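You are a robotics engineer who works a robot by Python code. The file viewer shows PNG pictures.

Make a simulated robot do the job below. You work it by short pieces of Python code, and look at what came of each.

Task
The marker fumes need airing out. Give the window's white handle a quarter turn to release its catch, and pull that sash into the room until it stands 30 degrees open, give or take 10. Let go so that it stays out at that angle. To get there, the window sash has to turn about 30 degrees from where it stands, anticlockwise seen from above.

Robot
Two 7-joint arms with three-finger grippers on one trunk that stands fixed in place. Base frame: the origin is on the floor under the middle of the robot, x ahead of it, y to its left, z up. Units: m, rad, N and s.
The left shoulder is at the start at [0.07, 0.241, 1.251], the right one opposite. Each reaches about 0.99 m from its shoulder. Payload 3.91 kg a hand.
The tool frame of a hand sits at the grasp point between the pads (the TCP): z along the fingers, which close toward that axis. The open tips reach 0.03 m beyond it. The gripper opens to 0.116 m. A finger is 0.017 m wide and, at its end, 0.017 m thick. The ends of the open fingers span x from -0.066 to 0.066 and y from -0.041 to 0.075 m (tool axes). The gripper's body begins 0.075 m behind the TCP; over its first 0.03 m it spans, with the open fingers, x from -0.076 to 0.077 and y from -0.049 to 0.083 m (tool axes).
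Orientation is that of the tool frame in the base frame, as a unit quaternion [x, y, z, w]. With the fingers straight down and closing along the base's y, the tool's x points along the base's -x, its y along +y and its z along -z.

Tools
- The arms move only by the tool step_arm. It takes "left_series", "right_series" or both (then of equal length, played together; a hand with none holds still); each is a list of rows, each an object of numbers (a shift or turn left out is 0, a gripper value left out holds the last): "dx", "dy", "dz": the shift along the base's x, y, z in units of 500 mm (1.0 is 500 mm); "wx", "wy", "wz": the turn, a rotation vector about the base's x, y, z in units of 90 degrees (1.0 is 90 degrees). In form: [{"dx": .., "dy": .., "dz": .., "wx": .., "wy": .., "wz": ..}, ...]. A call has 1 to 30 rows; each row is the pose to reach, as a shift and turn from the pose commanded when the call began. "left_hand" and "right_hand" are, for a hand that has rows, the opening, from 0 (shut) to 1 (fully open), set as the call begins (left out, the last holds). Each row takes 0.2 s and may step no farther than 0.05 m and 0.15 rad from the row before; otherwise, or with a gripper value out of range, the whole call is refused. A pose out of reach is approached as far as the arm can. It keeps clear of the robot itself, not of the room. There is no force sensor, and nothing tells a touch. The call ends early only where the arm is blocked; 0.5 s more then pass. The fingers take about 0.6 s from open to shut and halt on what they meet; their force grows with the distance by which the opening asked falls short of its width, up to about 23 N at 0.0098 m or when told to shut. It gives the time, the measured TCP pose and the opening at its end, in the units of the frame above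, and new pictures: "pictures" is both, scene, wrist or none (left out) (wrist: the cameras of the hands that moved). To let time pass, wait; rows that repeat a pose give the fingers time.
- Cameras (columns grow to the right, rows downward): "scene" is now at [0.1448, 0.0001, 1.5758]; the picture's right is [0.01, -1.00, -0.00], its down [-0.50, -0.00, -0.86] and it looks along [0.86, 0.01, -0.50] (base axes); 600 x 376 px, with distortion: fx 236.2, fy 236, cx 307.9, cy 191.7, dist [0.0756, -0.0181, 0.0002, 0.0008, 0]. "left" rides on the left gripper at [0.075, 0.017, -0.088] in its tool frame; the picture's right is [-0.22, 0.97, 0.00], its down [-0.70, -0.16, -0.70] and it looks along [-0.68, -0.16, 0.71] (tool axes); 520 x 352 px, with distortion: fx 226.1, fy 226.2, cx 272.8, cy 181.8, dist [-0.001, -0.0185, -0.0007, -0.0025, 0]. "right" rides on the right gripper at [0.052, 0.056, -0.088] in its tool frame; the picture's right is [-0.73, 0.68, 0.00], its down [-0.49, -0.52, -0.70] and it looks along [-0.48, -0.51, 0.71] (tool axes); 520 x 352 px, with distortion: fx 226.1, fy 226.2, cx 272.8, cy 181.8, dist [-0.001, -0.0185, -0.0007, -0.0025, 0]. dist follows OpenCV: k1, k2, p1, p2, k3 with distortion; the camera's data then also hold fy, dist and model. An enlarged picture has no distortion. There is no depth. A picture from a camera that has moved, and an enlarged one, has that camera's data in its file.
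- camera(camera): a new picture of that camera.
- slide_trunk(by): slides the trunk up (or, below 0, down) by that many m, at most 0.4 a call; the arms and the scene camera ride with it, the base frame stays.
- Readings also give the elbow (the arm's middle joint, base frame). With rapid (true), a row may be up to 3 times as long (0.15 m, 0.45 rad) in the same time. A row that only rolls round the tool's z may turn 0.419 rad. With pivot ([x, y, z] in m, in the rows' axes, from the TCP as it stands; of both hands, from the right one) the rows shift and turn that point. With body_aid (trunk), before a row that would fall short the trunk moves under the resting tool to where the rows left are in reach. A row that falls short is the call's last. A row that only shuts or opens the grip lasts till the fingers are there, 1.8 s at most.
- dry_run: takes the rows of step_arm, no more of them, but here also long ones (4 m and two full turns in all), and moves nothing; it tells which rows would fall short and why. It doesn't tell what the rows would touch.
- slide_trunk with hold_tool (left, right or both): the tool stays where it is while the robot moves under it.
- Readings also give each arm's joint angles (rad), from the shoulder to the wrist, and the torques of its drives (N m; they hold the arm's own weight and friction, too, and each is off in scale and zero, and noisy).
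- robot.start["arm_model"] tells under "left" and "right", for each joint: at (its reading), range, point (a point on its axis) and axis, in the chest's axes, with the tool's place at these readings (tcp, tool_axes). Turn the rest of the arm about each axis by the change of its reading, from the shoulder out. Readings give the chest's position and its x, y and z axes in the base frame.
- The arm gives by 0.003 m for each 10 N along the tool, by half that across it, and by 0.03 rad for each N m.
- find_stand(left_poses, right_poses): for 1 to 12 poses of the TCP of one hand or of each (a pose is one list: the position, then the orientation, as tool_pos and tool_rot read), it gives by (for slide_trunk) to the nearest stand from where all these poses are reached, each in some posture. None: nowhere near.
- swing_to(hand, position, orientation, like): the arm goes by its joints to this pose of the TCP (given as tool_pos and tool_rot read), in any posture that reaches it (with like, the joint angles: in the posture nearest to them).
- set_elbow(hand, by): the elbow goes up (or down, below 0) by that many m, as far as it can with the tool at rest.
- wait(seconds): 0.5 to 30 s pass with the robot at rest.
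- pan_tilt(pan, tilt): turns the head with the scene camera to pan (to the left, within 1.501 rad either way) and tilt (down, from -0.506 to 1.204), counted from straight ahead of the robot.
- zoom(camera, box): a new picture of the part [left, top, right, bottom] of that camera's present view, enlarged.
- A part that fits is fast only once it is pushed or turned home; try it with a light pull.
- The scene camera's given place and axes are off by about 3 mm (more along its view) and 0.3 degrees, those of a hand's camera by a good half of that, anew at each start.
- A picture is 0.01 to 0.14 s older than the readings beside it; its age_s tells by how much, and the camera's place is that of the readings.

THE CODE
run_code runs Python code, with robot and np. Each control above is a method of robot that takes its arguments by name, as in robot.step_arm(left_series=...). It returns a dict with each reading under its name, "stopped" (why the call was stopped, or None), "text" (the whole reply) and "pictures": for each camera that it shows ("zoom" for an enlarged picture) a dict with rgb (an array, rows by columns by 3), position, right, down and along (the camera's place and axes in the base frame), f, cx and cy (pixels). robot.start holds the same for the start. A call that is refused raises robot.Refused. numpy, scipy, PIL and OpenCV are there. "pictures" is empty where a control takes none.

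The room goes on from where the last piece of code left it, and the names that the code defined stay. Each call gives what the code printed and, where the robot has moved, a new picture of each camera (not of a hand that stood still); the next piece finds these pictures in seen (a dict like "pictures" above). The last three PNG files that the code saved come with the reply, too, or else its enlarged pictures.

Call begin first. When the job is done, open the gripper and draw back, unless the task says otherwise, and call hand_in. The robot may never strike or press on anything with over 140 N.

Request:
begin()

```text
The code runs in /workdir/runs/start0.
time: 0.0
left_tool_pos: [0.4816, 0.1788, 1.5781]
left_tool_rot: [0.0, 1.0, 0.0, 0.001]
left_opening: 0.1162
left_joint angles: [2.967, 0.199, 0.539, 1.052, 0.871, -2.714, 1.548]
left_joint torques: [15.06, 0.21, 2.82, -8.98, 0.04, 0.07, -0.04]
left_elbow: [0.1602, 0.2983, 1.6062]
right_tool_pos: [0.5117, -0.2341, 1.5767]
right_tool_rot: [-0.001, 1.0, 0.0, -0.001]
right_opening: 0.1161
right_joint angles: [2.913, 0.213, 0.442, 0.953, 1.59, 2.787, 2.161]
right_joint torques: [22.03, -2.7, 2.41, -11.47, 0.06, 0.11, 0.03]
right_elbow: [0.1815, -0.3076, 1.6005]
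trunk travel left (down, up): [-0.788, 0.052]
chest position: [0.002, -0.001, 1.2503]
chest axes: [[1.0, 0.0002, -0.003], [-0.0002, 1.0, 0.0001], [0.003, -0.0001, 1.0]]
head pan, tilt: [0.007, 0.525]
at 0 s; pictures: scene, right, left
```

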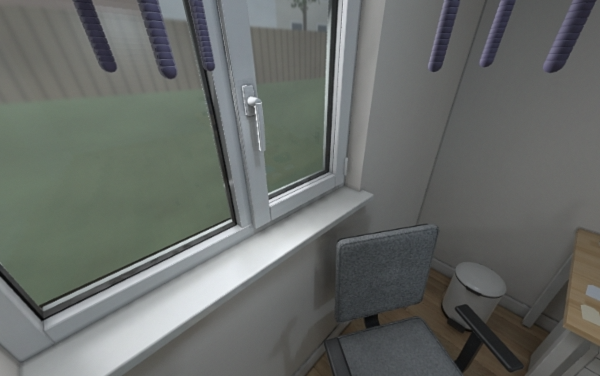

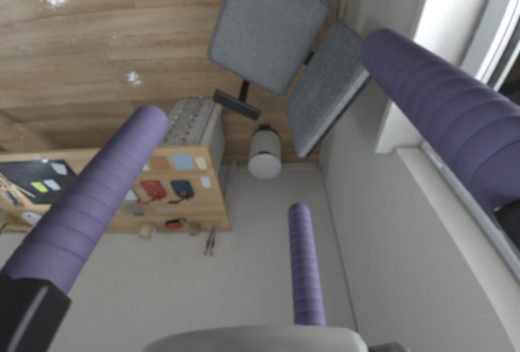

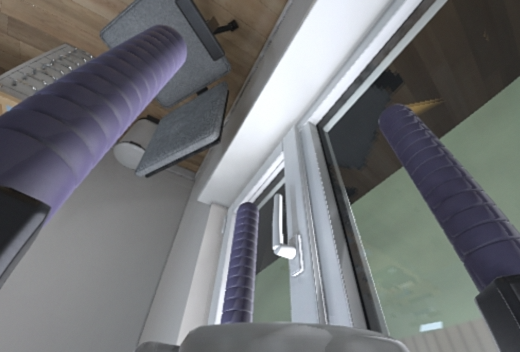

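```python
import json
for k,v in robot.start.items():
    if k not in ('pictures','text'): print(k, v)
for c,p in robot.start['pictures'].items():
    print(c,{k:v for k,v in p.items() if k!='rgb'})
z=robot.zoom(camera='scene',box=[200,40,380,240])
print({k:v for k,v in z['pictures']['zoom'].items() if k!='rgb'})
```

```text
stopped None
time 0.0
left_tool_pos [0.4816, 0.1788, 1.5781]
left_tool_rot [0.0, 1.0, 0.0, 0.001]
left_opening 0.1162
left_joint angles [2.967, 0.199, 0.539, 1.052, 0.871, -2.714, 1.548]
left_joint torques [15.06, 0.21, 2.82, -8.98, 0.04, 0.07, -0.04]
left_elbow [0.1602, 0.2983, 1.6062]
right_tool_pos [0.5117, -0.2341, 1.5767]
right_tool_rot [-0.001, 1.0, 0.0, -0.001]
right_opening 0.1161
right_joint angles [2.913, 0.213, 0.442, 0.953, 1.59, 2.787, 2.161]
right_joint torques [22.03, -2.7, 2.41, -11.47, 0.06, 0.11, 0.03]
right_elbow [0.1815, -0.3076, 1.6005]
trunk travel left (down, up) [-0.788, 0.052]
chest position [0.002, -0.001, 1.2503]
chest axes [[1.0, 0.0002, -0.003], [-0.0002, 1.0, 0.0001], [0.003, -0.0001, 1.0]]
head pan, tilt [0.007, 0.525]
arm_model {'left': {'at': [2.96706, 0.19932, 0.53966, 1.05313, 0.87144, -2.71416, 1.54828], 'range': [[-1.15192, 2.96706], [-0.40143, 2.56563], [-2.56563, 2.56563], [0.03491, 2.51327], [-2.86234, 2.86234], [-2.86234, 2.86234], [-3.00197, 3.00197]], 'point': [[0.0662, 0.1653, 0.0005], [0.0662, 0.2412, 0.0005], [0.0848, 0.2632, 0.1078], [0.1562, 0.2981, 0.3565], [0.2509, 0.2694, 0.4392], [0.4716, 0.1794, 0.5553], [0.4719, 0.1794, 0.5003]], 'axis': [[0.0, -1.0, 0.0001], [-0.9853, 0.0, 0.1706], [-0.1673, -0.1981, -0.9658], [0.4773, 0.8409, -0.2551], [-0.8324, 0.3396, -0.4378], [-0.869, -0.0197, 0.4945], [-0.0066, 0.0005, 1.0]], 'slides': [False, False, False, False, False, False, False], 'tcp': [0.473, 0.1793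, 0.3303], 'tool_axes': [[-1.0, -0.0005, -0.0065], [-0.0005, 1.0, -0.0005], [0.0066, -0.0005, -1.0]]}, 'right': {'at': [2.91208, 0.21258, 0.44209, 0.9533, 1.58999, 2.78799, 2.16124], 'range': [[-1.15192, 2.96706], [-0.40143, 2.56563], [-2.56563, 2.56563], [0.03491, 2.51327], [-2.86234, 2.86234], [-2.86234, 2.86234], [-3.00197, 3.00197]], 'point': [[0.0662, -0.1649, 0.0006], [0.0662, -0.2408, 0.0006], [0.0906, -0.2642, 0.1064], [0.1767, -0.3052, 0.3494], [0.2731, -0.2914, 0.434], [0.5015, -0.2334, 0.5554], [0.5018, -0.2334, 0.5004]], 'axis': [[0.0, -1.0, 0.0001], [0.9745, 0.0, -0.2245], [0.2194, -0.2108, 0.9526], [-0.3741, 0.8836, 0.2817], [0.8617, 0.2189, 0.4578], [0.7216, 0.4825, -0.4964], [0.0053, 0.0, -1.0]], 'slides': [False, False, False, False, False, False, False], 'tcp': [0.5027, -0.2334, 0.3304], 'tool_axes': [[-1.0, -0.0007, -0.0053], [-0.0007, 1.0, -0.0001], [0.0053, 0.0, -1.0]]}}
scene {'position': array([1.4480e-01, 1.0000e-04, 1.5758e+00]), 'right': array([ 7.5e-03, -1.0e+00, -2.0e-04]), 'down': array([-0.5036, -0.0036, -0.8639]), 'along': array([ 0.8639,  0.0065, -0.5036]), 'f': 236.2, 'cx': 307.9, 'cy': 191.7, 'fy': 236.0, 'dist': array([ 0.0756, -0.0181,  0.0002,  0.0008,  0.    ]), 'model': 'radial', 'age_s': 0.032}
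right {'position': array([ 0.4602, -0.1787,  1.6658]), 'right': array([0.732 , 0.6813, 0.0012]), 'down': array([ 0.4866, -0.5239,  0.6991]), 'along': array([ 0.4769, -0.5112, -0.715 ]), 'f': 226.1, 'cx': 272.8, 'cy': 181.8, 'fy': 226.2, 'dist': array([-0.001 , -0.0185, -0.0007, -0.0025,  0.    ]), 'model': 'radial', 'age_s': 0.039}
left {'position': array([0.4077, 0.1956, 1.6653]), 'right': array([ 2.211e-01,  9.753e-01, -2.000e-04]), 'down': array([ 0.6963, -0.1579,  0.7002]), 'along': array([ 0.6828, -0.155 , -0.714 ]), 'f': 226.1, 'cx': 272.8, 'cy': 181.8, 'fy': 226.2, 'dist': array([-0.001 , -0.0185, -0.0007, -0.0025,  0.    ]), 'model': 'radial', 'age_s': 0.042}
{'position': array([1.4480e-01, 1.0000e-04, 1.5758e+00]), 'right': array([ 7.5e-03, -1.0e+00, -2.0e-04]), 'down': array([-0.5036, -0.0036, -0.8639]), 'along': array([ 0.8639,  0.0065, -0.5036]), 'f': 453.7, 'cx': 333.3, 'cy': 283.9, 'age_s': 0.032}
at 0 s; pictures: 002_zoom.png
```

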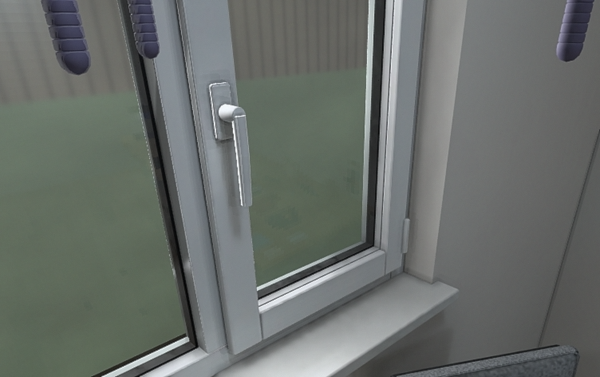

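```python
import cv2
from PIL import Image
from scipy.spatial.transform import Rotation as R
np.set_printoptions(precision=4,suppress=True)
def ray(p,u,v):
    if 'dist' in p:
        K=np.array([[p['f'],0,p['cx']],[0,p.get('fy',p['f']),p['cy']],[0,0,1.]])
        x,y=cv2.undistortPoints(np.array([[[u,v]]],float),K,np.array(p['dist'],float))[0,0]
    else:
        x=(u-p['cx'])/p['f'];y=(v-p['cy'])/p['f']
    d=np.array(p['along'])+x*np.array(p['right'])+y*np.array(p['down'])
    return np.array(p['position'],float),d/np.linalg.norm(d)
def proj(p,P):
    P=np.atleast_2d(np.array(P,float))-p['position']
    c=np.stack([P@p['right'],P@p['down'],P@p['along']],1)
    K=np.array([[p['f'],0,p['cx']],[0,p.get('fy',p['f']),p['cy']],[0,0,1.]])
    return cv2.projectPoints(c,np.zeros(3),np.zeros(3),K,np.array(p.get('dist',np.zeros(5)),float))[0][:,0]
def tri(*rays):
    A=np.zeros((3,3));b=np.zeros(3)
    for o,d in rays:
        M=np.eye(3)-np.outer(d,d);A+=M;b+=M@o
    X=np.linalg.solve(A,b)
    return X,[float(np.linalg.norm(np.cross(X-o,d))) for o,d in rays]
def save(p,name,s=1):
    im=Image.fromarray(p['rgb'] if isinstance(p,dict) else p)
    if s!=1: im=im.resize((int(im.width*s),int(im.height*s)),Image.LANCZOS)
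    im.save(name)
def zoom(cam,box): return robot.zoom(camera=cam,box=box)['pictures']['zoom']
Z1=zoom('scene',[200,80,320,155]); save(Z1,'z1.png')
Z2=zoom('left',[220,180,360,275]); save(Z2,'z2.png')
Z3=zoom('scene',[280,130,400,205]); save(Z3,'z3.png')
for z in (Z1,Z2,Z3): print({k:v for k,v in z.items() if k!='rgb'},z['rgb'].shape)
```

```text
{'position': array([0.1448, 0.0001, 1.5758]), 'right': array([ 0.0075, -1.    , -0.0002]), 'down': array([-0.5036, -0.0036, -0.8639]), 'along': array([ 0.8639,  0.0065, -0.5036]), 'f': 1197.2, 'cx': 538.8, 'cy': 558.9, 'age_s': 0.032} (377, 600, 3)
{'position': array([0.4077, 0.1956, 1.6653]), 'right': array([ 0.2211,  0.9753, -0.0002]), 'down': array([ 0.6963, -0.1579,  0.7002]), 'along': array([ 0.6828, -0.155 , -0.714 ]), 'f': 836.2, 'cx': 194.9, 'cy': 6.6, 'age_s': 0.042} (353, 520, 3)
{'position': array([0.1448, 0.0001, 1.5758]), 'right': array([ 0.0075, -1.    , -0.0002]), 'down': array([-0.5036, -0.0036, -0.8639]), 'along': array([ 0.8639,  0.0065, -0.5036]), 'f': 1190.2, 'cx': 140.8, 'cy': 309.4, 'age_s': 0.032} (377, 600, 3)
at 0 s; pictures: z1.png, z2.png, z3.png
```

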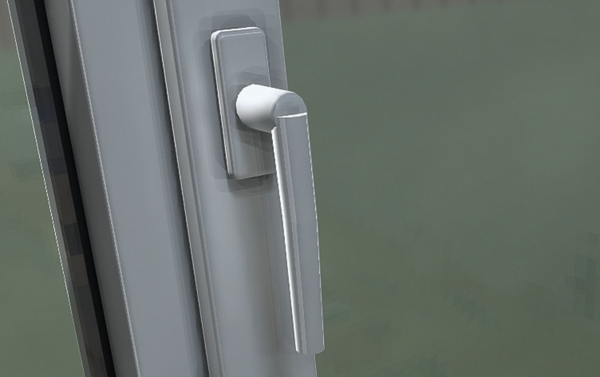

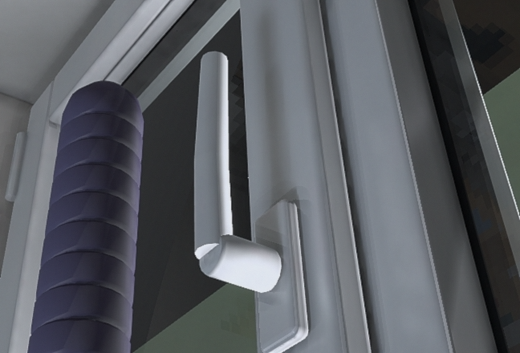

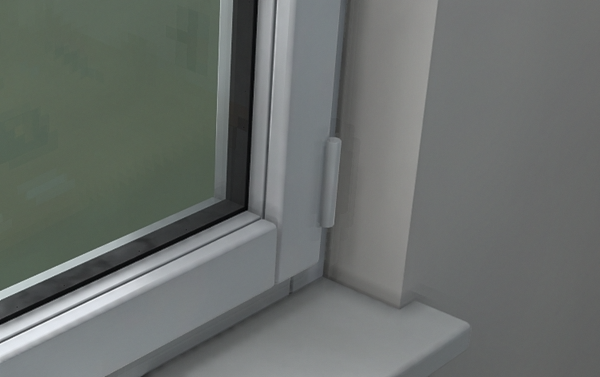

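```python
print('tip',tri(ray(Z1,310,352),ray(Z2,214,54)))
print('hub front',tri(ray(Z1,290,107),ray(Z2,206,260)))
print('hinge bot',tri(ray(Z3,327,226),ray(Z2,21,133)))
print('hinge top',tri(ray(Z3,334,139),ray(Z2,10,200)))
print('plate top left',tri(ray(Z1,217,32),ray(Z2,303,333)))
print('plate bot left',tri(ray(Z1,235,178),ray(Z2,291,203)))
r=robot.pan_tilt(pan=0.3,tilt=0.1); S1=r['pictures']['scene']; save(S1,'s1.png',1.5)
r=robot.pan_tilt(pan=-0.3,tilt=0.9); S2=r['pictures']['scene']; save(S2,'s2.png',1.5)
r=robot.pan_tilt(pan=0.7,tilt=0.7); S3=r['pictures']['scene']; save(S3,'s3.png',1.5)
```

```text
tip (array([0.7505, 0.1278, 1.3488]), [0.0014937087929541356, 0.001493708792954111])
hub front (array([0.7486, 0.1236, 1.4742]), [0.0003358992120497106, 0.0003358992120498796])
hinge bot (array([ 1.0877, -0.1553,  1.11  ]), [0.002146279248509415, 0.002146279248509395])
hinge top (array([ 1.0936, -0.1564,  1.1901]), [0.0012472474170416696, 0.001247247417041661])
plate top left (array([0.7712, 0.1612, 1.5035]), [0.0014015809660859592, 0.0014015809660865004])
plate bot left (array([0.7744, 0.1616, 1.4346]), [0.0005563420938969586, 0.00055634209389694])
at 4 s; pictures: scene, s1.png, s2.png, s3.png
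```

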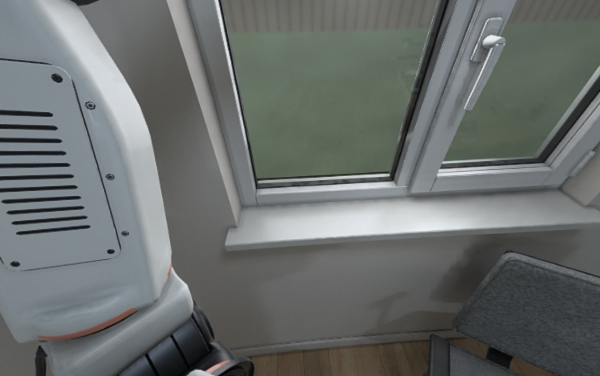

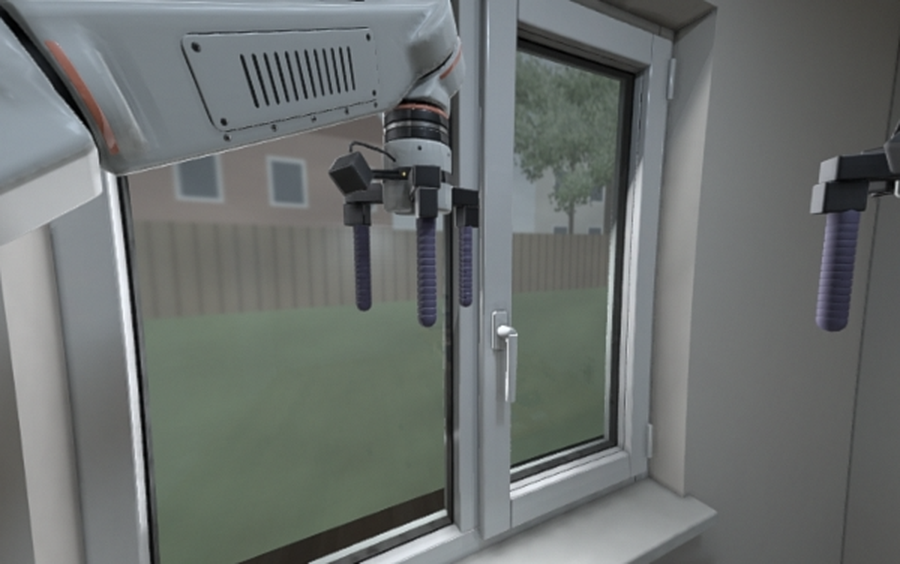

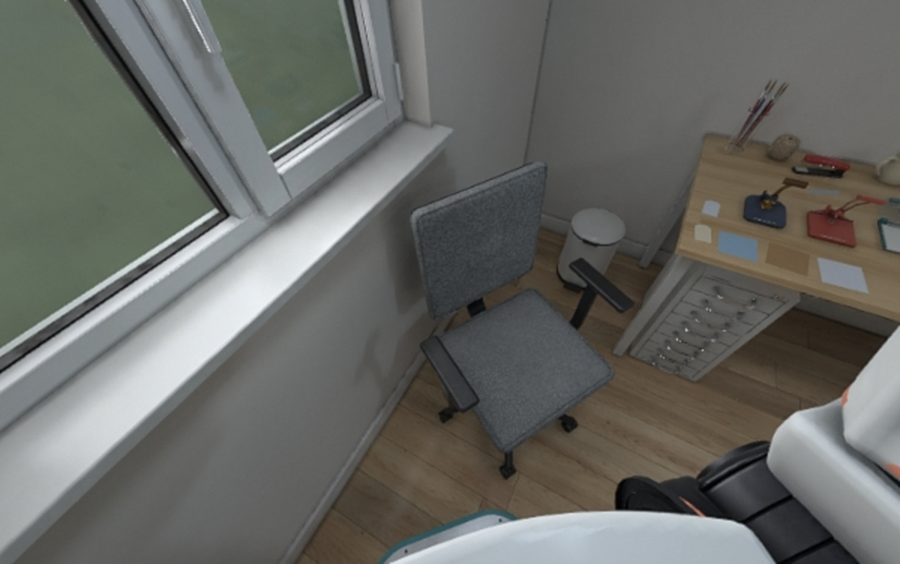

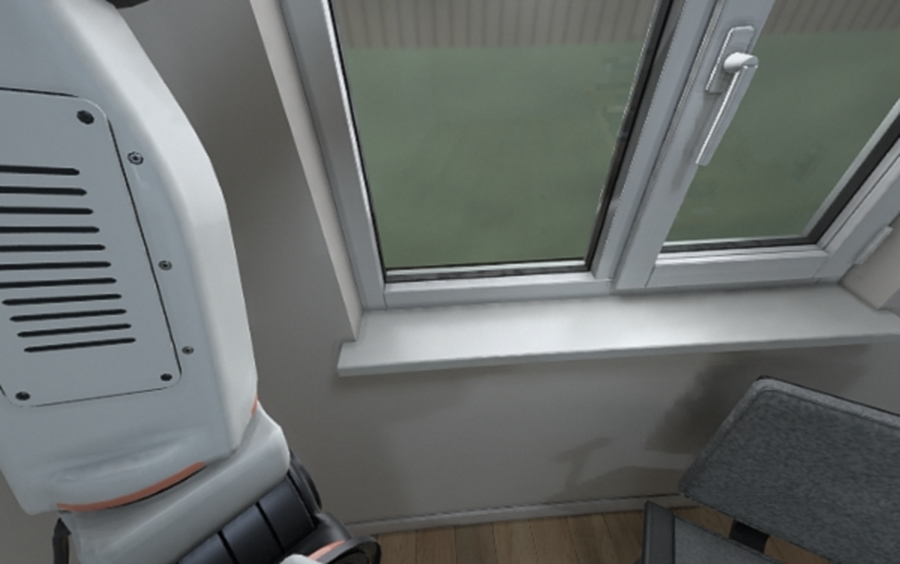

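```python
r=robot.pan_tilt(pan=0.1,tilt=0.3); S4=r['pictures']['scene']
print({k:v for k,v in S4.items() if k!='rgb'})
print(proj(S4,[[0.7486,0.1236,1.474],[1.09,-0.156,1.15],[1.09,-0.156,1.95],[0.77,0.16,1.05]]))
Z4=zoom('scene',[250,200,410,340]); save(Z4,'z1.png',2)
Z5=zoom('scene',[310,0,410,70]); save(Z5,'z2.png',1.5)
save(S4,'s1.png',2)
```

```text
{'position': array([0.1478, 0.0093, 1.5965]), 'right': array([ 0.101 , -0.9949, -0.0004]), 'down': array([-0.2971, -0.0298, -0.9544]), 'along': array([ 0.9495,  0.0965, -0.2986]), 'f': 236.2, 'cx': 307.9, 'cy': 191.7, 'fy': 236.0, 'dist': array([ 0.0756, -0.0181,  0.0002,  0.0008,  0.    ]), 'model': 'radial', 'age_s': 0.043}
[[287.6295 166.8556]
 [368.9781 227.1967]
 [390.982   -3.8475]
 [280.8545 295.2003]]
at 6 s; pictures: scene, z1.png, z2.png, s1.png
```

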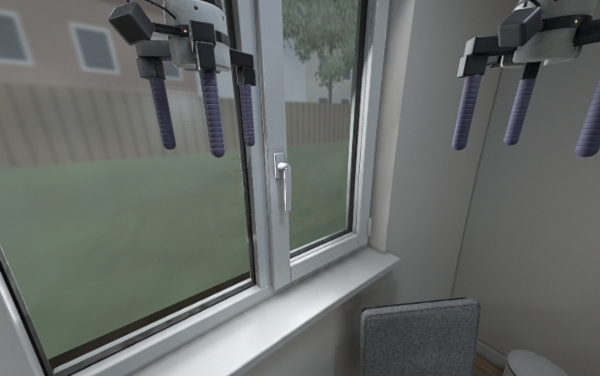

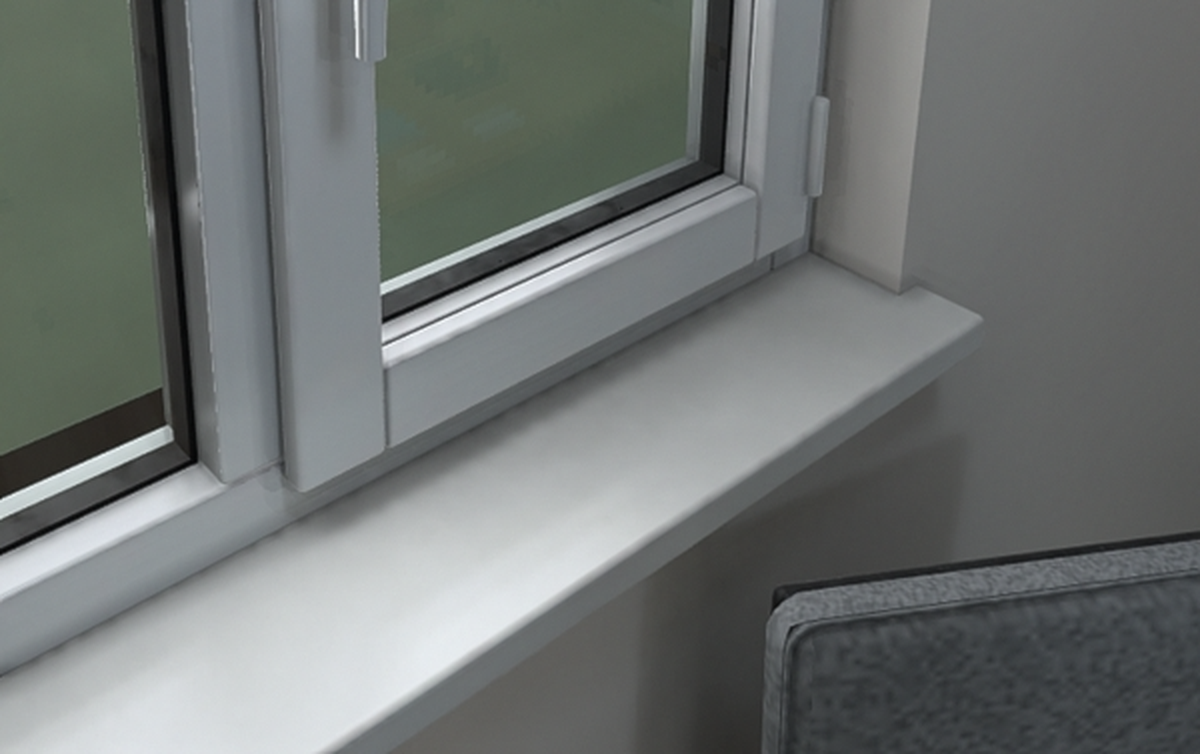

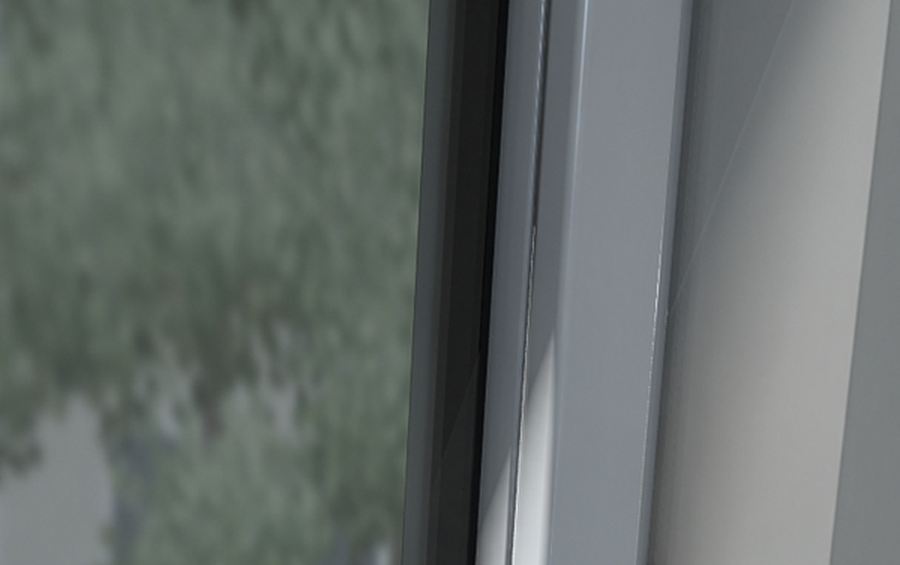

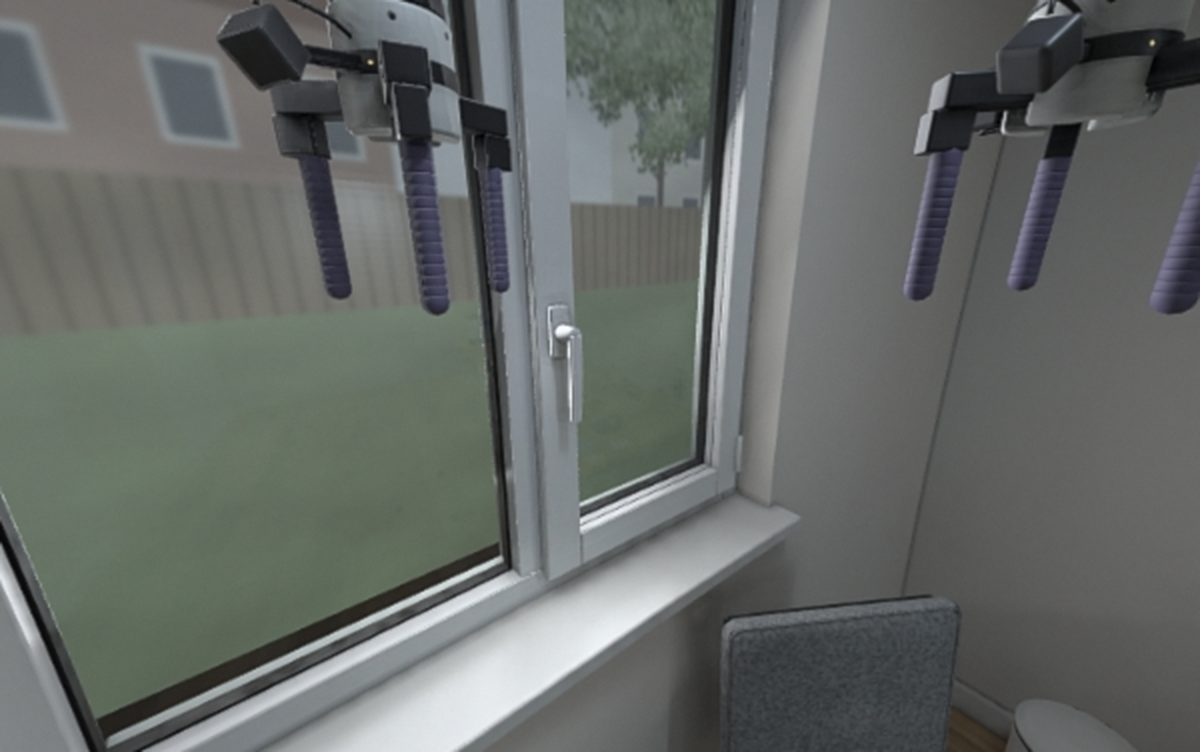

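```python
def onz(r,z):
    o,d=r; return o+d*(z-o[2])/d[2]
def ang(p,a,b,s=1,z=1.06):
    A=onz(ray(p,a[0]/s,a[1]/s),z);B=onz(ray(p,b[0]/s,b[1]/s),z);d=B-A
    return A,B,np.degrees(np.arctan2(d[1],d[0]))
print(ang(Z4,(303,491),(803,236),2))
print(ang(Z4,(384,320),(723,173),2,1.13))
print(ang(Z4,(0,676),(812,252),2,1.04))
print(ang(Z4,(333,751),(982,320),2,1.04))
HUB=np.array([0.7486,0.1236,1.4742]); HINGE=np.array([1.091,-0.156,0])
def frame(a_deg,roll_deg,flip):
    # a: direction of the sash from handle to hinge
    t=np.array([np.cos(np.radians(a_deg)),np.sin(np.radians(a_deg)),0]); z=np.cross([0,0,1],t)
    x=np.array([0,0,1.0])*flip; y=np.cross(z,x)
    M=np.stack([x,y,z],1)
    return R.from_rotvec(-z*np.radians(roll_deg))*R.from_matrix(M)
for flip in (1,-1):
    poses=[]
    n=np.array([-1,-1,0])/2**.5;t=np.array([1,-1,0])/2**.5
    poses.append(list(HUB+[0,0,-0.07]+0.12*n)+list(frame(-45,0,flip).as_quat()))
    poses.append(list(HUB+[0,0,-0.07])+list(frame(-45,0,flip).as_quat()))
    P=HUB+0.07*t
    poses.append(list(P)+list(frame(-45,90,flip).as_quat()))
    P2=HINGE+R.from_euler('z',30,degrees=True).apply(P-HINGE)
    poses.append(list(P2)+list(frame(-15,90,flip).as_quat()))
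    print(flip,np.round(poses,3))
    print(robot.find_stand(right_poses=[[float(x) for x in p] for p in poses])['text'])
```

```text
(array([0.7796, 0.1802, 1.06  ]), array([ 1.116 , -0.1561,  1.06  ]), np.float64(-44.984978847043024))
(array([0.8559, 0.143 , 1.13  ]), array([ 1.0827, -0.0854,  1.13  ]), np.float64(-45.2019686431904))
(array([0.6517, 0.3103, 1.04  ]), array([ 1.1262, -0.1662,  1.04  ]), np.float64(-45.12065426051093))
(array([0.6257, 0.1301, 1.04  ]), array([ 1.0378, -0.2798,  1.04  ]), np.float64(-44.842819995521))
1 [[ 0.664  0.039  1.404  0.653  0.271  0.653 -0.271]
 [ 0.749  0.124  1.404  0.653  0.271  0.653 -0.271]
 [ 0.798  0.074  1.474  0.271  0.653  0.653  0.271]
 [ 0.722 -0.103  1.474  0.092  0.701  0.701  0.092]]
by: 0.0
-1 [[ 0.664  0.039  1.404 -0.271  0.653  0.271  0.653]
 [ 0.749  0.124  1.404 -0.271  0.653  0.271  0.653]
 [ 0.798  0.074  1.474 -0.653  0.271 -0.271  0.653]
 [ 0.722 -0.103  1.474 -0.701  0.092 -0.092  0.701]]
by: 0.0
at 6 s; pictures: scene
```

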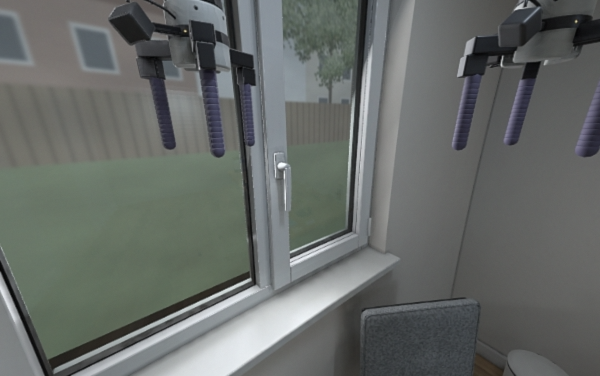

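```python
from scipy.optimize import least_squares
AM=robot.start['arm_model']
CH=np.array(robot.start['chest position']); CA=np.array(robot.start['chest axes']).T
def fk(q,hand='right',allpts=False):
    m=AM[hand]; Rm=np.eye(3); p=np.zeros(3); pts=[]
    for i in range(7):
        a=np.array(m['axis'][i]);a/=np.linalg.norm(a);c=np.array(m['point'][i])
        pts.append(CH+CA@(Rm@c+p))
        Ri=R.from_rotvec(a*(q[i]-m['at'][i])).as_matrix()
        p=Rm@(c-Ri@c)+p; Rm=Rm@Ri
    P=CH+CA@(Rm@np.array(m['tcp'])+p); M=CA@Rm@np.array(m['tool_axes']).T
    return (P,M,np.array(pts)) if allpts else (P,M)
print(fk(robot.start['right_joint angles']))
rng=np.array(AM['right']['range'])
def ik(P,Rt,q0,w=0.01):
    def f(q):
        p,M=fk(q); return np.r_[(p-P)*3,R.from_matrix(M@Rt.as_matrix().T).as_rotvec(),w*(q-q0)]
    s=least_squares(f,np.clip(q0,rng[:,0]+1e-3,rng[:,1]-1e-3),bounds=(rng[:,0],rng[:,1]),max_nfev=60)
    return s.x,np.linalg.norm(s.fun[:6])
def path(flip):
    out=[(HUB+[0,0,-0.07]+0.14*n,frame(-45,0,flip)),(HUB+[0,0,-0.07],frame(-45,0,flip))]
    for a in (30,60,90):
        out.append((HUB+R.from_rotvec(n*np.radians(a)).apply([0,0,-0.07]),frame(-45,a,flip)))
    P=out[-1][0]
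    for a in (15,32):
        out.append((HINGE+R.from_euler('z',a,degrees=True).apply(P-HINGE),frame(-45+a,90,flip)))
    P,Rt=out[-1]; out.append((P-0.1*Rt.apply([0,0,1]),Rt))
    return out
rs=np.random.RandomState(0)
import time
t0=time.time()
res=[]
for flip in (1,-1):
    pa=path(flip)
    for k in range(14):
        q=rs.uniform(rng[:,0],rng[:,1]); q[:4]=[rs.uniform(0,1.5),rs.uniform(0.1,1.2),rs.uniform(-1,1),1.3]
        q,e=ik(*pa[0],q,0.001)
        if e>2e-3: continue
        qs=[];ok=True
        for P,Rt in pa:
            q,e=ik(P,Rt,q); qs.append(q)
            if e>3e-3: ok=False;break
        if ok:
            qs=np.array(qs); mg=np.minimum(qs-rng[:,0],rng[:,1]-qs).min()
            res.append((flip,mg,qs))
            print(flip,round(mg,2),qs[0].round(2),qs[-2].round(2),fk(qs[1],allpts=True)[2][3].round(2),np.abs(np.diff(qs,axis=0)).max().round(2))
print(time.time()-t0)
```

```text
(array([ 0.5056, -0.2347,  1.5797]), array([[-1.    , -0.0014,  0.0039],
       [-0.0014,  1.    , -0.0001],
       [-0.0039, -0.0002, -1.    ]]))
1 0.5 [1.87 0.81 1.63 2.01 0.47 0.55 1.09] [ 2.06  0.79  1.35  1.28  0.38 -1.03  0.57] [ 0.4  -0.37  1.34] 0.66
1 0.24 [ 2.44  0.69  0.98  2.01 -0.16  0.4   2.15] [ 2.54  0.44  0.36  1.28 -2.46  1.37  2.57] [ 0.36 -0.35  1.46] 1.06
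1 0.5 [1.67 0.78 1.86 2.01 0.54 0.65 0.84] [ 2.17  0.77  1.17  1.28  0.55 -1.05  0.48] [ 0.41 -0.37  1.3 ] 0.66
1 0.5 [1.9  0.81 1.59 2.01 0.46 0.53 1.13] [ 2.05  0.79  1.38  1.28  0.35 -1.03  0.58] [ 0.4  -0.37  1.35] 0.66
1 0.5 [2.13 0.79 1.33 2.01 0.29 0.45 1.48] [ 1.92  0.8   1.58  1.28  0.17 -1.03  0.69] [ 0.39 -0.37  1.39] 0.65
1 0.5 [1.98 0.81 1.51 2.01 0.41 0.5  1.23] [ 2.01  0.8   1.44  1.28  0.29 -1.03  0.62] [ 0.4  -0.37  1.36] 0.66
-1 0.08 [ 1.67  0.78  1.85  2.01  0.54  0.64 -2.29] [ 2.17  0.77  1.18  1.28  0.54 -1.05 -2.66] [ 0.41 -0.37  1.3 ] 0.66
-1 0.0 [ 2.97 -0.09  0.22  2.01 -1.05  0.97  0.39] [ 2.59  0.1  -0.11  1.28 -2.13  1.79 -0.83] [ 0.25 -0.14  1.56] 0.53
-1 0.47 [ 2.02  0.8   1.46  2.01  0.38  0.49 -1.85] [ 1.98  0.8   1.48  1.28  0.26 -1.03 -2.5 ] [ 0.39 -0.37  1.37] 0.66
-1 0.0 [ 1.7   0.79  1.82  2.01 -2.28 -0.63  1.2 ] [ 2.35  0.68  0.84  1.28 -2.86  1.12 -0.28] [ 0.41 -0.37  1.3 ] 0.73
-1 0.27 [ 2.66  0.53  0.71  2.01 -0.6   0.47 -0.38] [ 2.55  0.42  0.32  1.28 -2.43  1.4  -0.6 ] [ 0.33 -0.31  1.51] 0.59
-1 0.0 [ 1.94  0.81  1.55  2.01 -2.44 -0.52  1.44] [ 2.35  0.68  0.84  1.28 -2.86  1.12 -0.28] [ 0.4  -0.37  1.36] 0.73
-1 0.24 [ 2.62  0.56  0.75  2.01 -0.52  0.45 -0.49] [ 2.54  0.44  0.36  1.28 -2.46  1.37 -0.58] [ 0.33 -0.32  1.5 ] 0.63
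-1 0.5 [ 2.12  0.79  1.34  2.01  0.29  0.45 -1.67] [ 1.92  0.8   1.57  1.28  0.17 -1.03 -2.45] [ 0.39 -0.37  1.39] 0.65
20.304357290267944
at 6 s; pictures: none, as the robot has not moved
```

```python
def fl(a): return [float(x) for x in a]
P0=np.array([0.60,-0.10,1.42]); R0=frame(-45,0,1)
q,e=ik(P0,R0,np.array([2.13,0.79,1.33,2.01,0.29,0.45,1.48]),0.002); print(q,e)
qa=np.array(robot.start['right_joint angles'])
for s in np.linspace(0,1,9):
    p,M,pts=fk(qa+(q-qa)*s,allpts=True); print(p.round(3),pts[5].round(3))
r=robot.swing_to(hand='right',position=fl(P0),orientation=fl(R0.as_quat()),like=fl(q))
print(r['text'])
```

```text
[2.5309 1.1051 0.9749 2.1798 0.5635 0.1976 1.3894] 1.5663485238536603e-05
[ 0.506 -0.235  1.58 ] [ 0.505 -0.235  1.805]
[ 0.553 -0.314  1.525] [ 0.54  -0.255  1.741]
[ 0.606 -0.368  1.483] [ 0.56  -0.267  1.679]
[ 0.662 -0.389  1.452] [ 0.567 -0.272  1.619]
[ 0.71  -0.373  1.432] [ 0.56  -0.272  1.566]
[ 0.737 -0.323  1.421] [ 0.542 -0.269  1.519]
[ 0.731 -0.25   1.419] [ 0.515 -0.265  1.48 ]
[ 0.685 -0.17   1.421] [ 0.481 -0.262  1.447]
[ 0.6  -0.1   1.42] [ 0.441 -0.259  1.42 ]
time: 12.8
left_tool_pos: [0.4821, 0.1783, 1.5771]
left_tool_rot: [0.0, 1.0, 0.0, 0.001]
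left_opening: 0.1162
left_joint angles: [2.969, 0.199, 0.539, 1.056, 0.871, -2.712, 1.548]
left_joint torques: [14.92, 0.09, 2.65, -9.77, 0.01, -0.02, -0.14]
left_elbow: [0.1616, 0.2981, 1.6085]
right_tool_pos: [0.6011, -0.1003, 1.42]
right_tool_rot: [0.653, 0.269, 0.653, -0.273]
right_opening: 0.1161
right_joint angles: [2.552, 1.108, 0.962, 2.192, 0.553, 0.197, 1.41]
right_joint torques: [21.58, -10.6, 7.76, -6.98, -0.2, -0.05, -0.03]
right_elbow: [0.189, -0.5592, 1.4009]
trunk travel left (down, up): [-0.788, 0.052]
chest position: [0.0023, -0.0013, 1.2505]
chest axes: [[1.0, 0.0, -0.003], [0.0, 1.0, 0.0007], [0.003, -0.0007, 1.0]]
head pan, tilt: [0.101, 0.3]
at 13 s; pictures: scene, right
```

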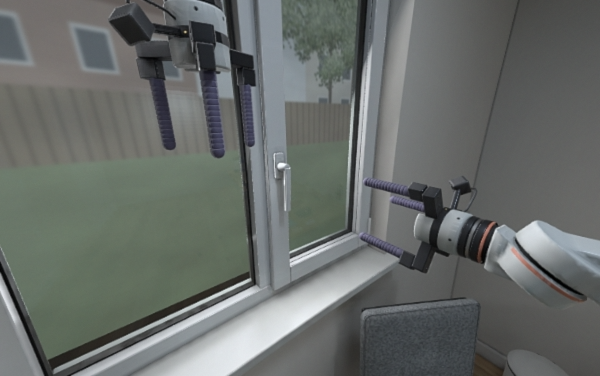

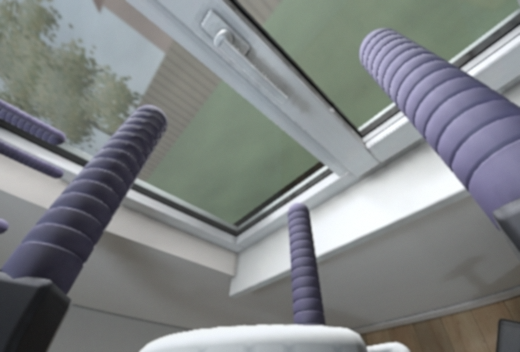

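```python
cmdP=P0.copy(); cmdR=R0
def rows_for(poses,P_,R_):
    out=[]
    for P,Rt in poses:
        d=(P-P_)/0.5; w=(Rt*R_.inv()).as_rotvec()/(np.pi/2)
        out.append(dict(dx=float(d[0]),dy=float(d[1]),dz=float(d[2]),wx=float(w[0]),wy=float(w[1]),wz=float(w[2])))
    return out
def show(r):
    P=np.array(r['right_tool_pos']);Rm=R.from_quat(r['right_tool_rot'])
    print('t',r['time'],'stopped',r['stopped'],'P',P,'err(tool,mm)',(cmdR.inv().apply(P-cmdP)*1000).round(1),'rot err(tool,deg)',np.degrees((cmdR.inv()*Rm).as_rotvec()).round(2),'open',r['right_opening'])
    print('  q',r['right_joint angles'],'tau',r['right_joint torques'])
def play(poses,hand=None,pictures='none'):
    global cmdP,cmdR,last
    kw={} if hand is None else dict(right_hand=float(hand))
    r=robot.step_arm(right_series=rows_for(poses,cmdP,cmdR),pictures=pictures,**kw) if pictures!='none' else robot.step_arm(right_series=rows_for(poses,cmdP,cmdR),**kw)
    cmdP,cmdR=np.array(poses[-1][0],float),poses[-1][1]
    last=r; show(r)
    if r['stopped']: print(r['text'])
    return r
def line(P,Rt=None,step=0.02,astep=0.08):
    Rt=cmdR if Rt is None else Rt
    w=(Rt*cmdR.inv()).as_rotvec()
    N=max(1,int(np.ceil(max(np.linalg.norm(P-cmdP)/step,np.linalg.norm(w)/astep))))
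    return [(cmdP+(P-cmdP)*k/N,R.from_rotvec(w*k/N)*cmdR) for k in range(1,N+1)]
r=play(line(HUB+[0,0,-0.07]+0.10*n-0.006*t),pictures='both')
W1=r['pictures']['right']
print(proj(W1,[HUB,HUB+[0,0,-0.125]]))
```

```text
t 15.8 stopped None P [0.675  0.057  1.4027] err(tool,mm) [-1.5  1.1  0.9] rot err(tool,deg) [0.23 0.06 0.15] open 0.1161
  q [2.138, 0.686, 1.307, 1.929, 0.211, 0.45, 1.583] tau [29.95, -1.29, 8.85, -7.27, -0.38, 0.0, 0.03]
[[201.6589  13.0693]
 [320.0066 124.9156]]
at 16 s; pictures: scene, right
```

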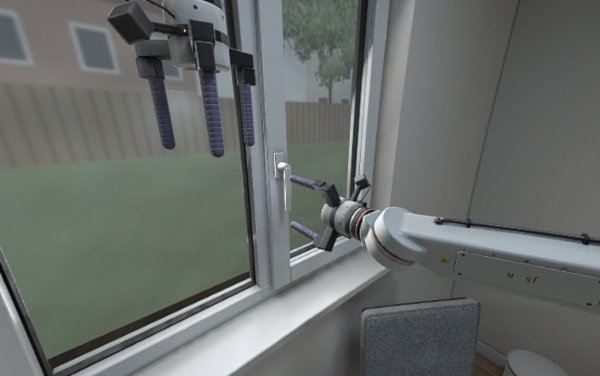

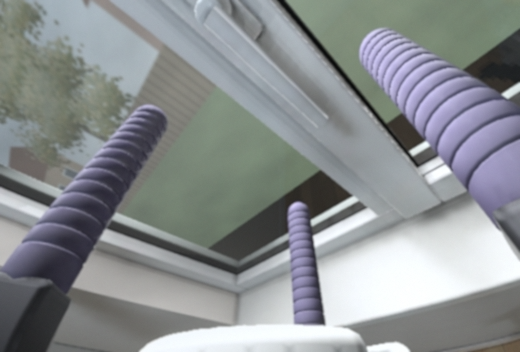

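```python
A1=zoom('right',[170,0,370,140]); save(A1,'z1.png',2)
A2=zoom('scene',[235,148,345,218]); save(A2,'z2.png',2)
A3=zoom('left',[220,185,360,280]); save(A3,'z3.png',2)
```

```text
at 16 s; pictures: z1.png, z2.png, z3.png
```

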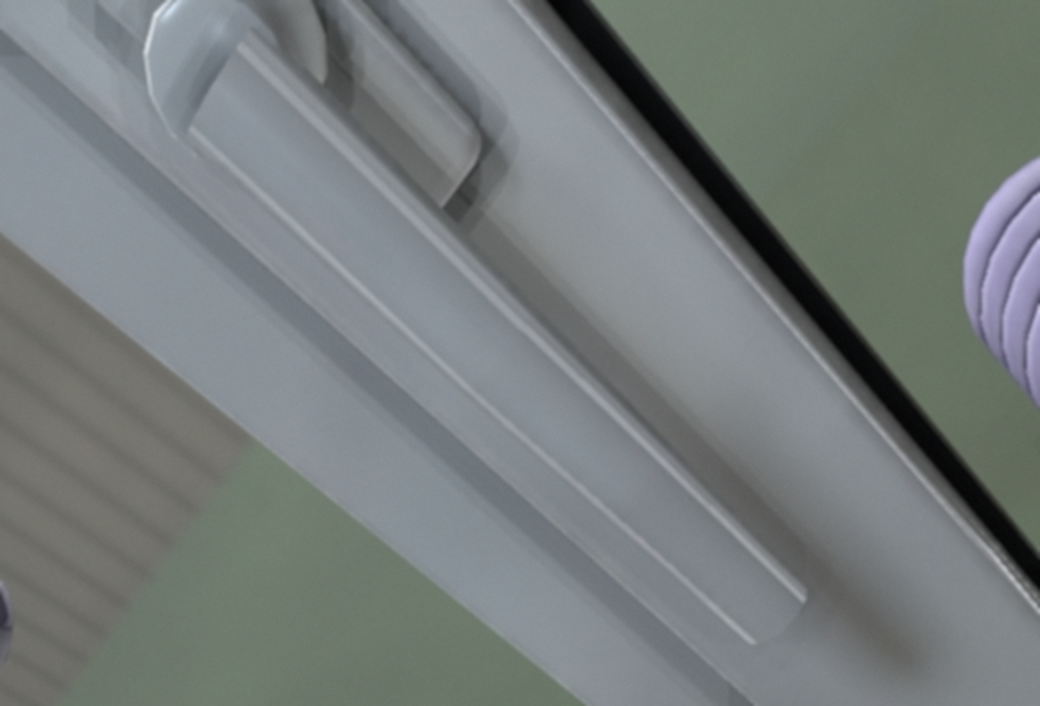

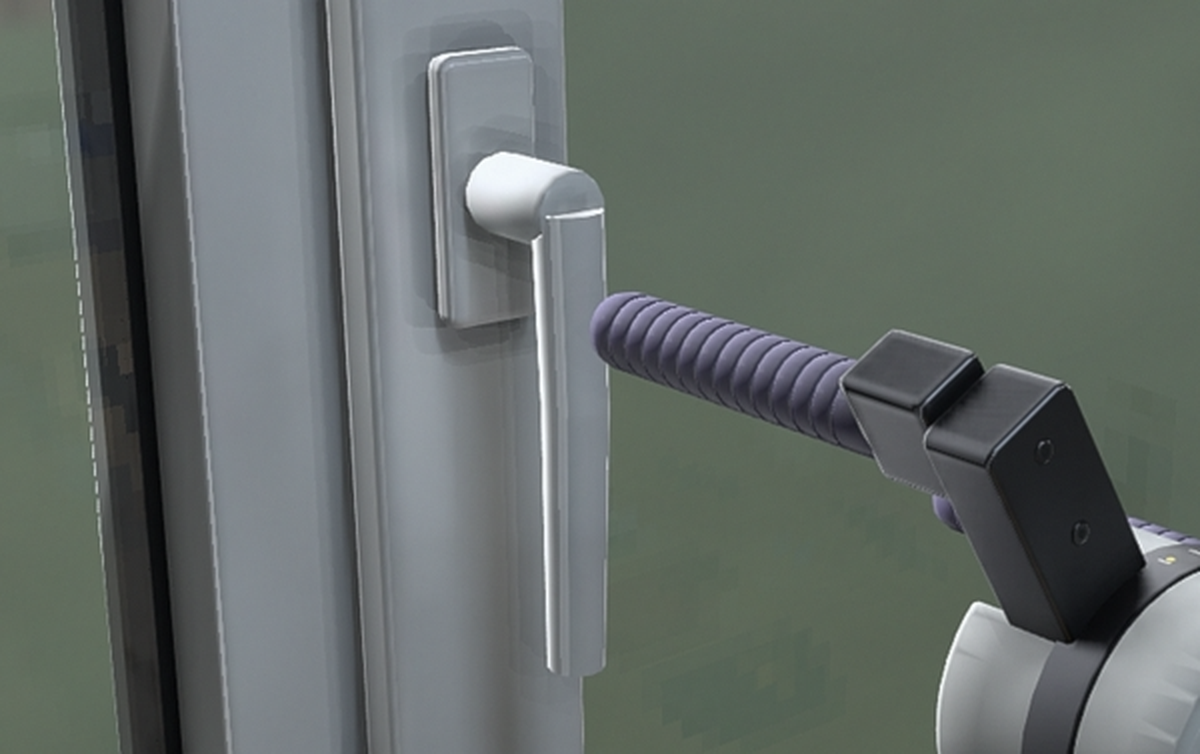

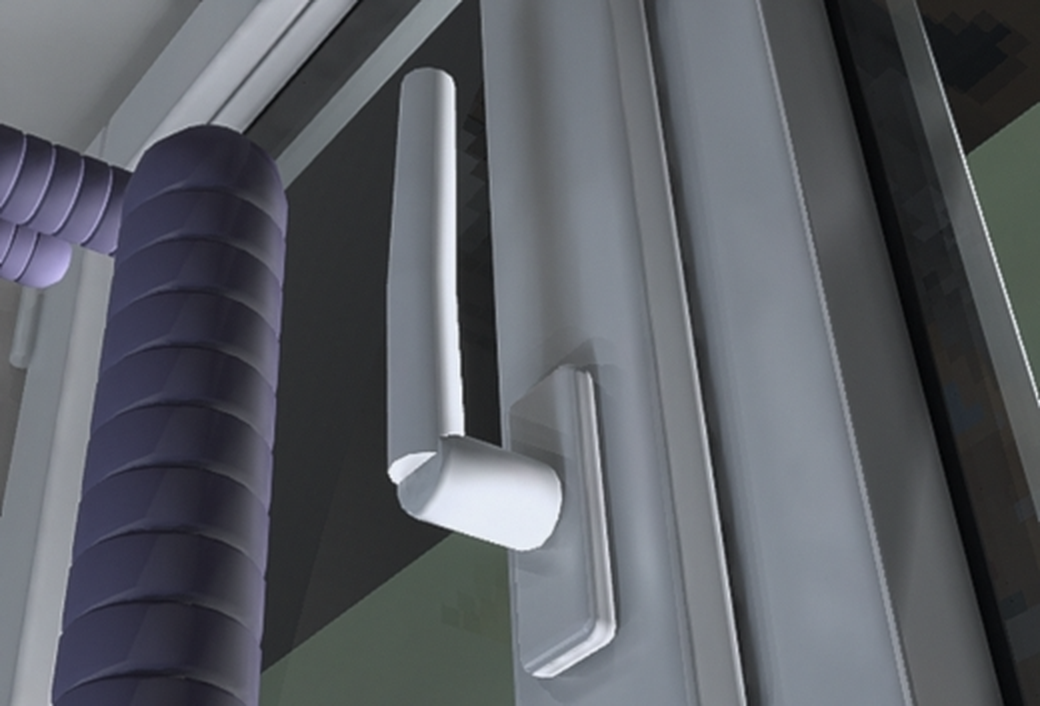

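```python
def W(P): d=P-HUB; return (np.array([d@t,d@n,d[2]])*1000).round(1)
def T(name,*obs):
    X,e=tri(*[ray(p,u/2,v/2) for p,u,v in obs]); print(name,X,W(X),np.round(np.array(e)*1000,1)); return X
T('lever top',(A1,215,88),(A2,578,215),(A3,410,456))
T('lever tip',(A1,783,627),(A2,583,673),(A3,420,72))
T('lever top R+L',(A1,215,88),(A3,410,456))
T('lever tip R+L',(A1,783,627),(A3,420,72))
T('plate BR',(A1,478,150),(A3,510,410))
T('plate TL',(A2,442,62),(A3,598,632))
T('plate TR',(A2,528,55),(A3,527,668))
T('plate BL',(A2,455,322),(A3,572,368))
T('plate TL back',(A2,428,62),(A3,616,636))
T('sash corner',(Z4,303,491),(W1,407*2,218*2))
def onn(p,u,v,nn,s=2):
    o,d=ray(p,u/s,v/s); k=(nn-(o-HUB)@n)/(d@n); return W(o+k*d)
for nn in (0,-0.005): print(onn(A2,535,300,nn),onn(A2,607,300,nn),onn(A2,548,660,nn),onn(A2,606,660,nn),onn(A1,190,130,nn),onn(A1,243,43,nn))
print(W(np.array([1.0907,-0.156,1.15])))
```

```text
lever top [0.7484 0.1214 1.4691] [ 1.4  1.7 -5.1] [1.2 1.4 1.9]
lever tip [0.7516 0.1243 1.3469] [   1.6   -2.6 -127.3] [1.2 2.2 1.5]
lever top R+L [0.7483 0.1207 1.4683] [ 1.9  2.2 -5.9] [1.3 1.3]
lever tip R+L [0.752  0.1244 1.3451] [   1.9   -3.  -129.1] [0.5 0.5]
plate BR [0.7858 0.1395 1.4353] [ 15.  -37.5 -38.9] [0.1 0.1]
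plate TL [0.7667 0.1588 1.5042] [-12.1 -37.7  30. ] [0. 0.]
plate TR [0.7823 0.1404 1.5039] [ 11.9 -35.7  29.7] [0. 0.]
plate BL [0.766  0.1582 1.438 ] [-12.2 -36.8 -36.2] [0.2 0.2]
plate TL back [0.7691 0.1626 1.504 ] [-13.1 -42.1  29.8] [0.4 0.4]
sash corner [0.7642 0.1749 1.0719] [ -25.2  -47.3 -402.3] [1.5 1.5]
[-11.7  -0.  -23.4] [  9.6  -0.  -26.7] [ -11.1   -0.  -117.3] [   6.7   -0.  -121.8] [-4.5 -0.  -4.5] [ 8.8 -0.  -4.7]
[ -8.4  -5.  -24.9] [ 13.1  -5.  -28.2] [  -7.8   -5.  -119.7] [  10.2   -5.  -124.2] [-6.  -5.  -4.2] [ 7.7 -5.  -4.3]
[ 439.6  -44.2 -324.2]
at 16 s; pictures: none, as the robot has not moved
```

```python
AX=HUB+0.001*t+[0,0,-0.0035]
G=AX+[0,0,-0.081]-0.006*t-0.003*n
r=play(line(G+0.05*n),hand=0.8)
r=play(line(G,step=0.008),pictures='both')
A1=zoom('right',[130,20,430,230]); save(A1,'z1.png',1.5)
A2=zoom('scene',[235,148,345,228]); save(A2,'z2.png',1.5)
A3=zoom('left',[220,165,360,280]); save(A3,'z3.png',1.5)
```

```text
t 16.8 stopped None P [0.7107 0.093  1.3888] err(tool,mm) [-0.9 -0.2 -1.4] rot err(tool,deg) [0.18 0.02 0.26] open 0.0928
  q [2.049, 0.565, 1.34, 1.785, 0.164, 0.438, 1.593] tau [32.0, 0.64, 9.34, -6.34, -0.5, 0.19, -0.02]
t 19.2 stopped None P [0.7473 0.1304 1.3892] err(tool,mm) [-0.5 -0.7  0.9] rot err(tool,deg) [0.18 0.02 0.26] open 0.0928
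  q [2.014, 0.438, 1.349, 1.614, 0.183, 0.391, 1.597] tau [36.31, 1.78, 9.41, -5.98, -0.43, 0.19, -0.02]
at 19 s; pictures: scene, right, z1.png, z2.png, z3.png
```

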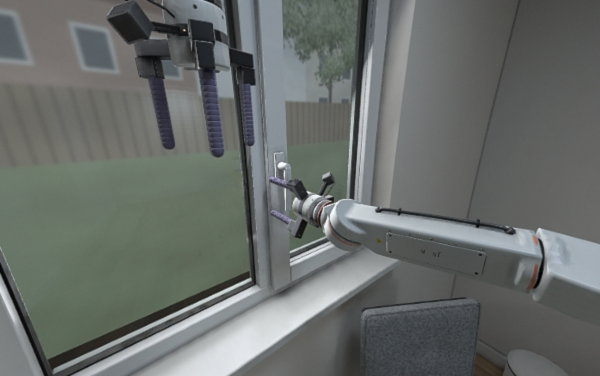

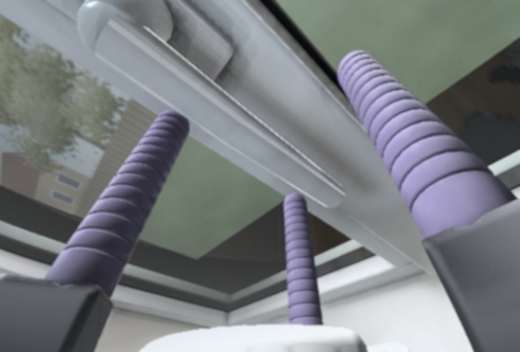

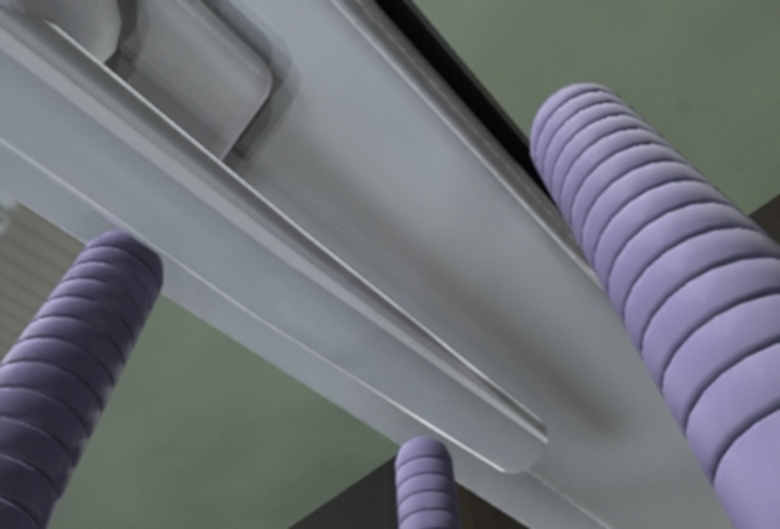

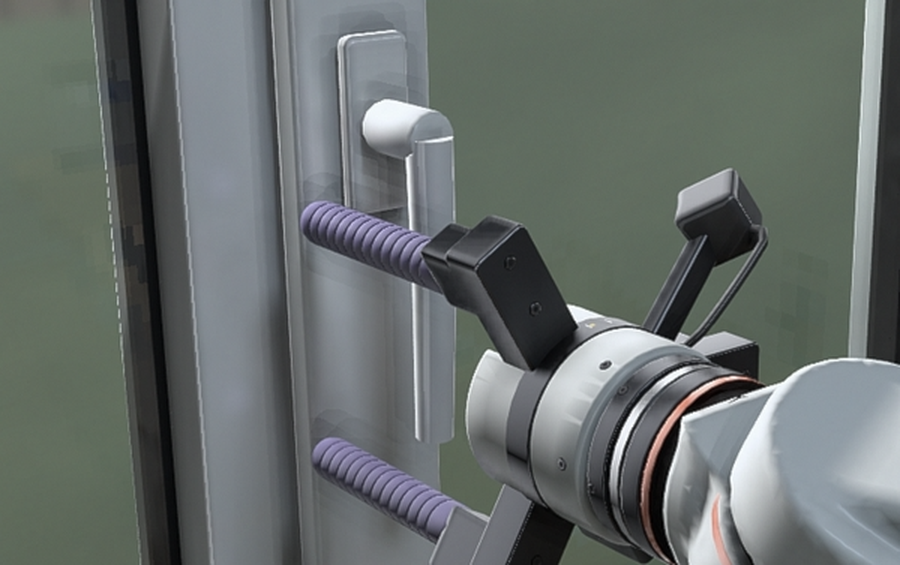

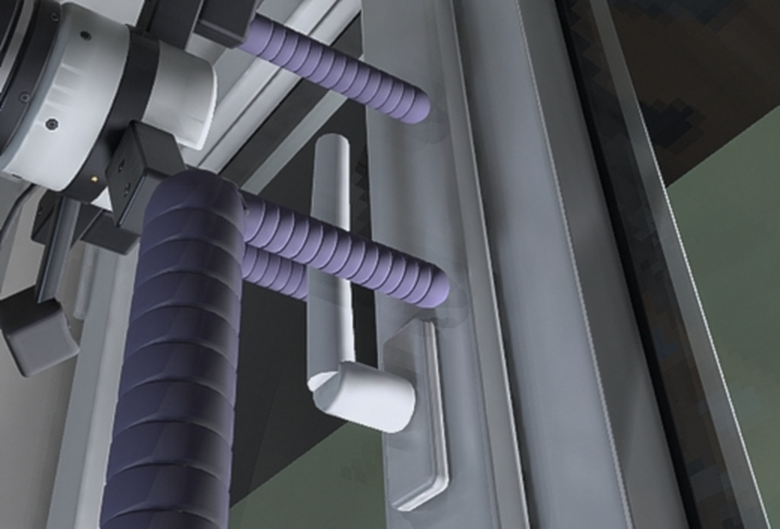

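```python
r=play([(cmdP,cmdR)]*4,hand=0.42)
r=play([(cmdP,cmdR)]*5,hand=0.0,pictures='both')
A2=zoom('scene',[235,148,345,228]); save(A2,'z2.png',1.5)
A3=zoom('left',[220,165,360,280]); save(A3,'z3.png',1.5)
```

```text
t 20.7 stopped None P [0.7459 0.1287 1.3902] err(tool,mm) [ 0.5 -0.5 -1.3] rot err(tool,deg) [ 0.26 -0.1   0.39] open 0.0487
  q [2.019, 0.436, 1.347, 1.614, 0.19, 0.391, 1.597] tau [35.28, 1.54, 9.34, -6.61, -0.39, 0.09, 0.02]
t 22.1 stopped None P [0.7475 0.1287 1.3893] err(tool,mm) [-0.4  0.6 -0.2] rot err(tool,deg) [0.08 0.21 0.09] open 0.0276
  q [2.014, 0.44, 1.351, 1.616, 0.178, 0.394, 1.593] tau [35.43, -1.01, 9.3, -4.42, -0.24, -0.42, 0.01]
at 22 s; pictures: scene, right, z2.png, z3.png
```

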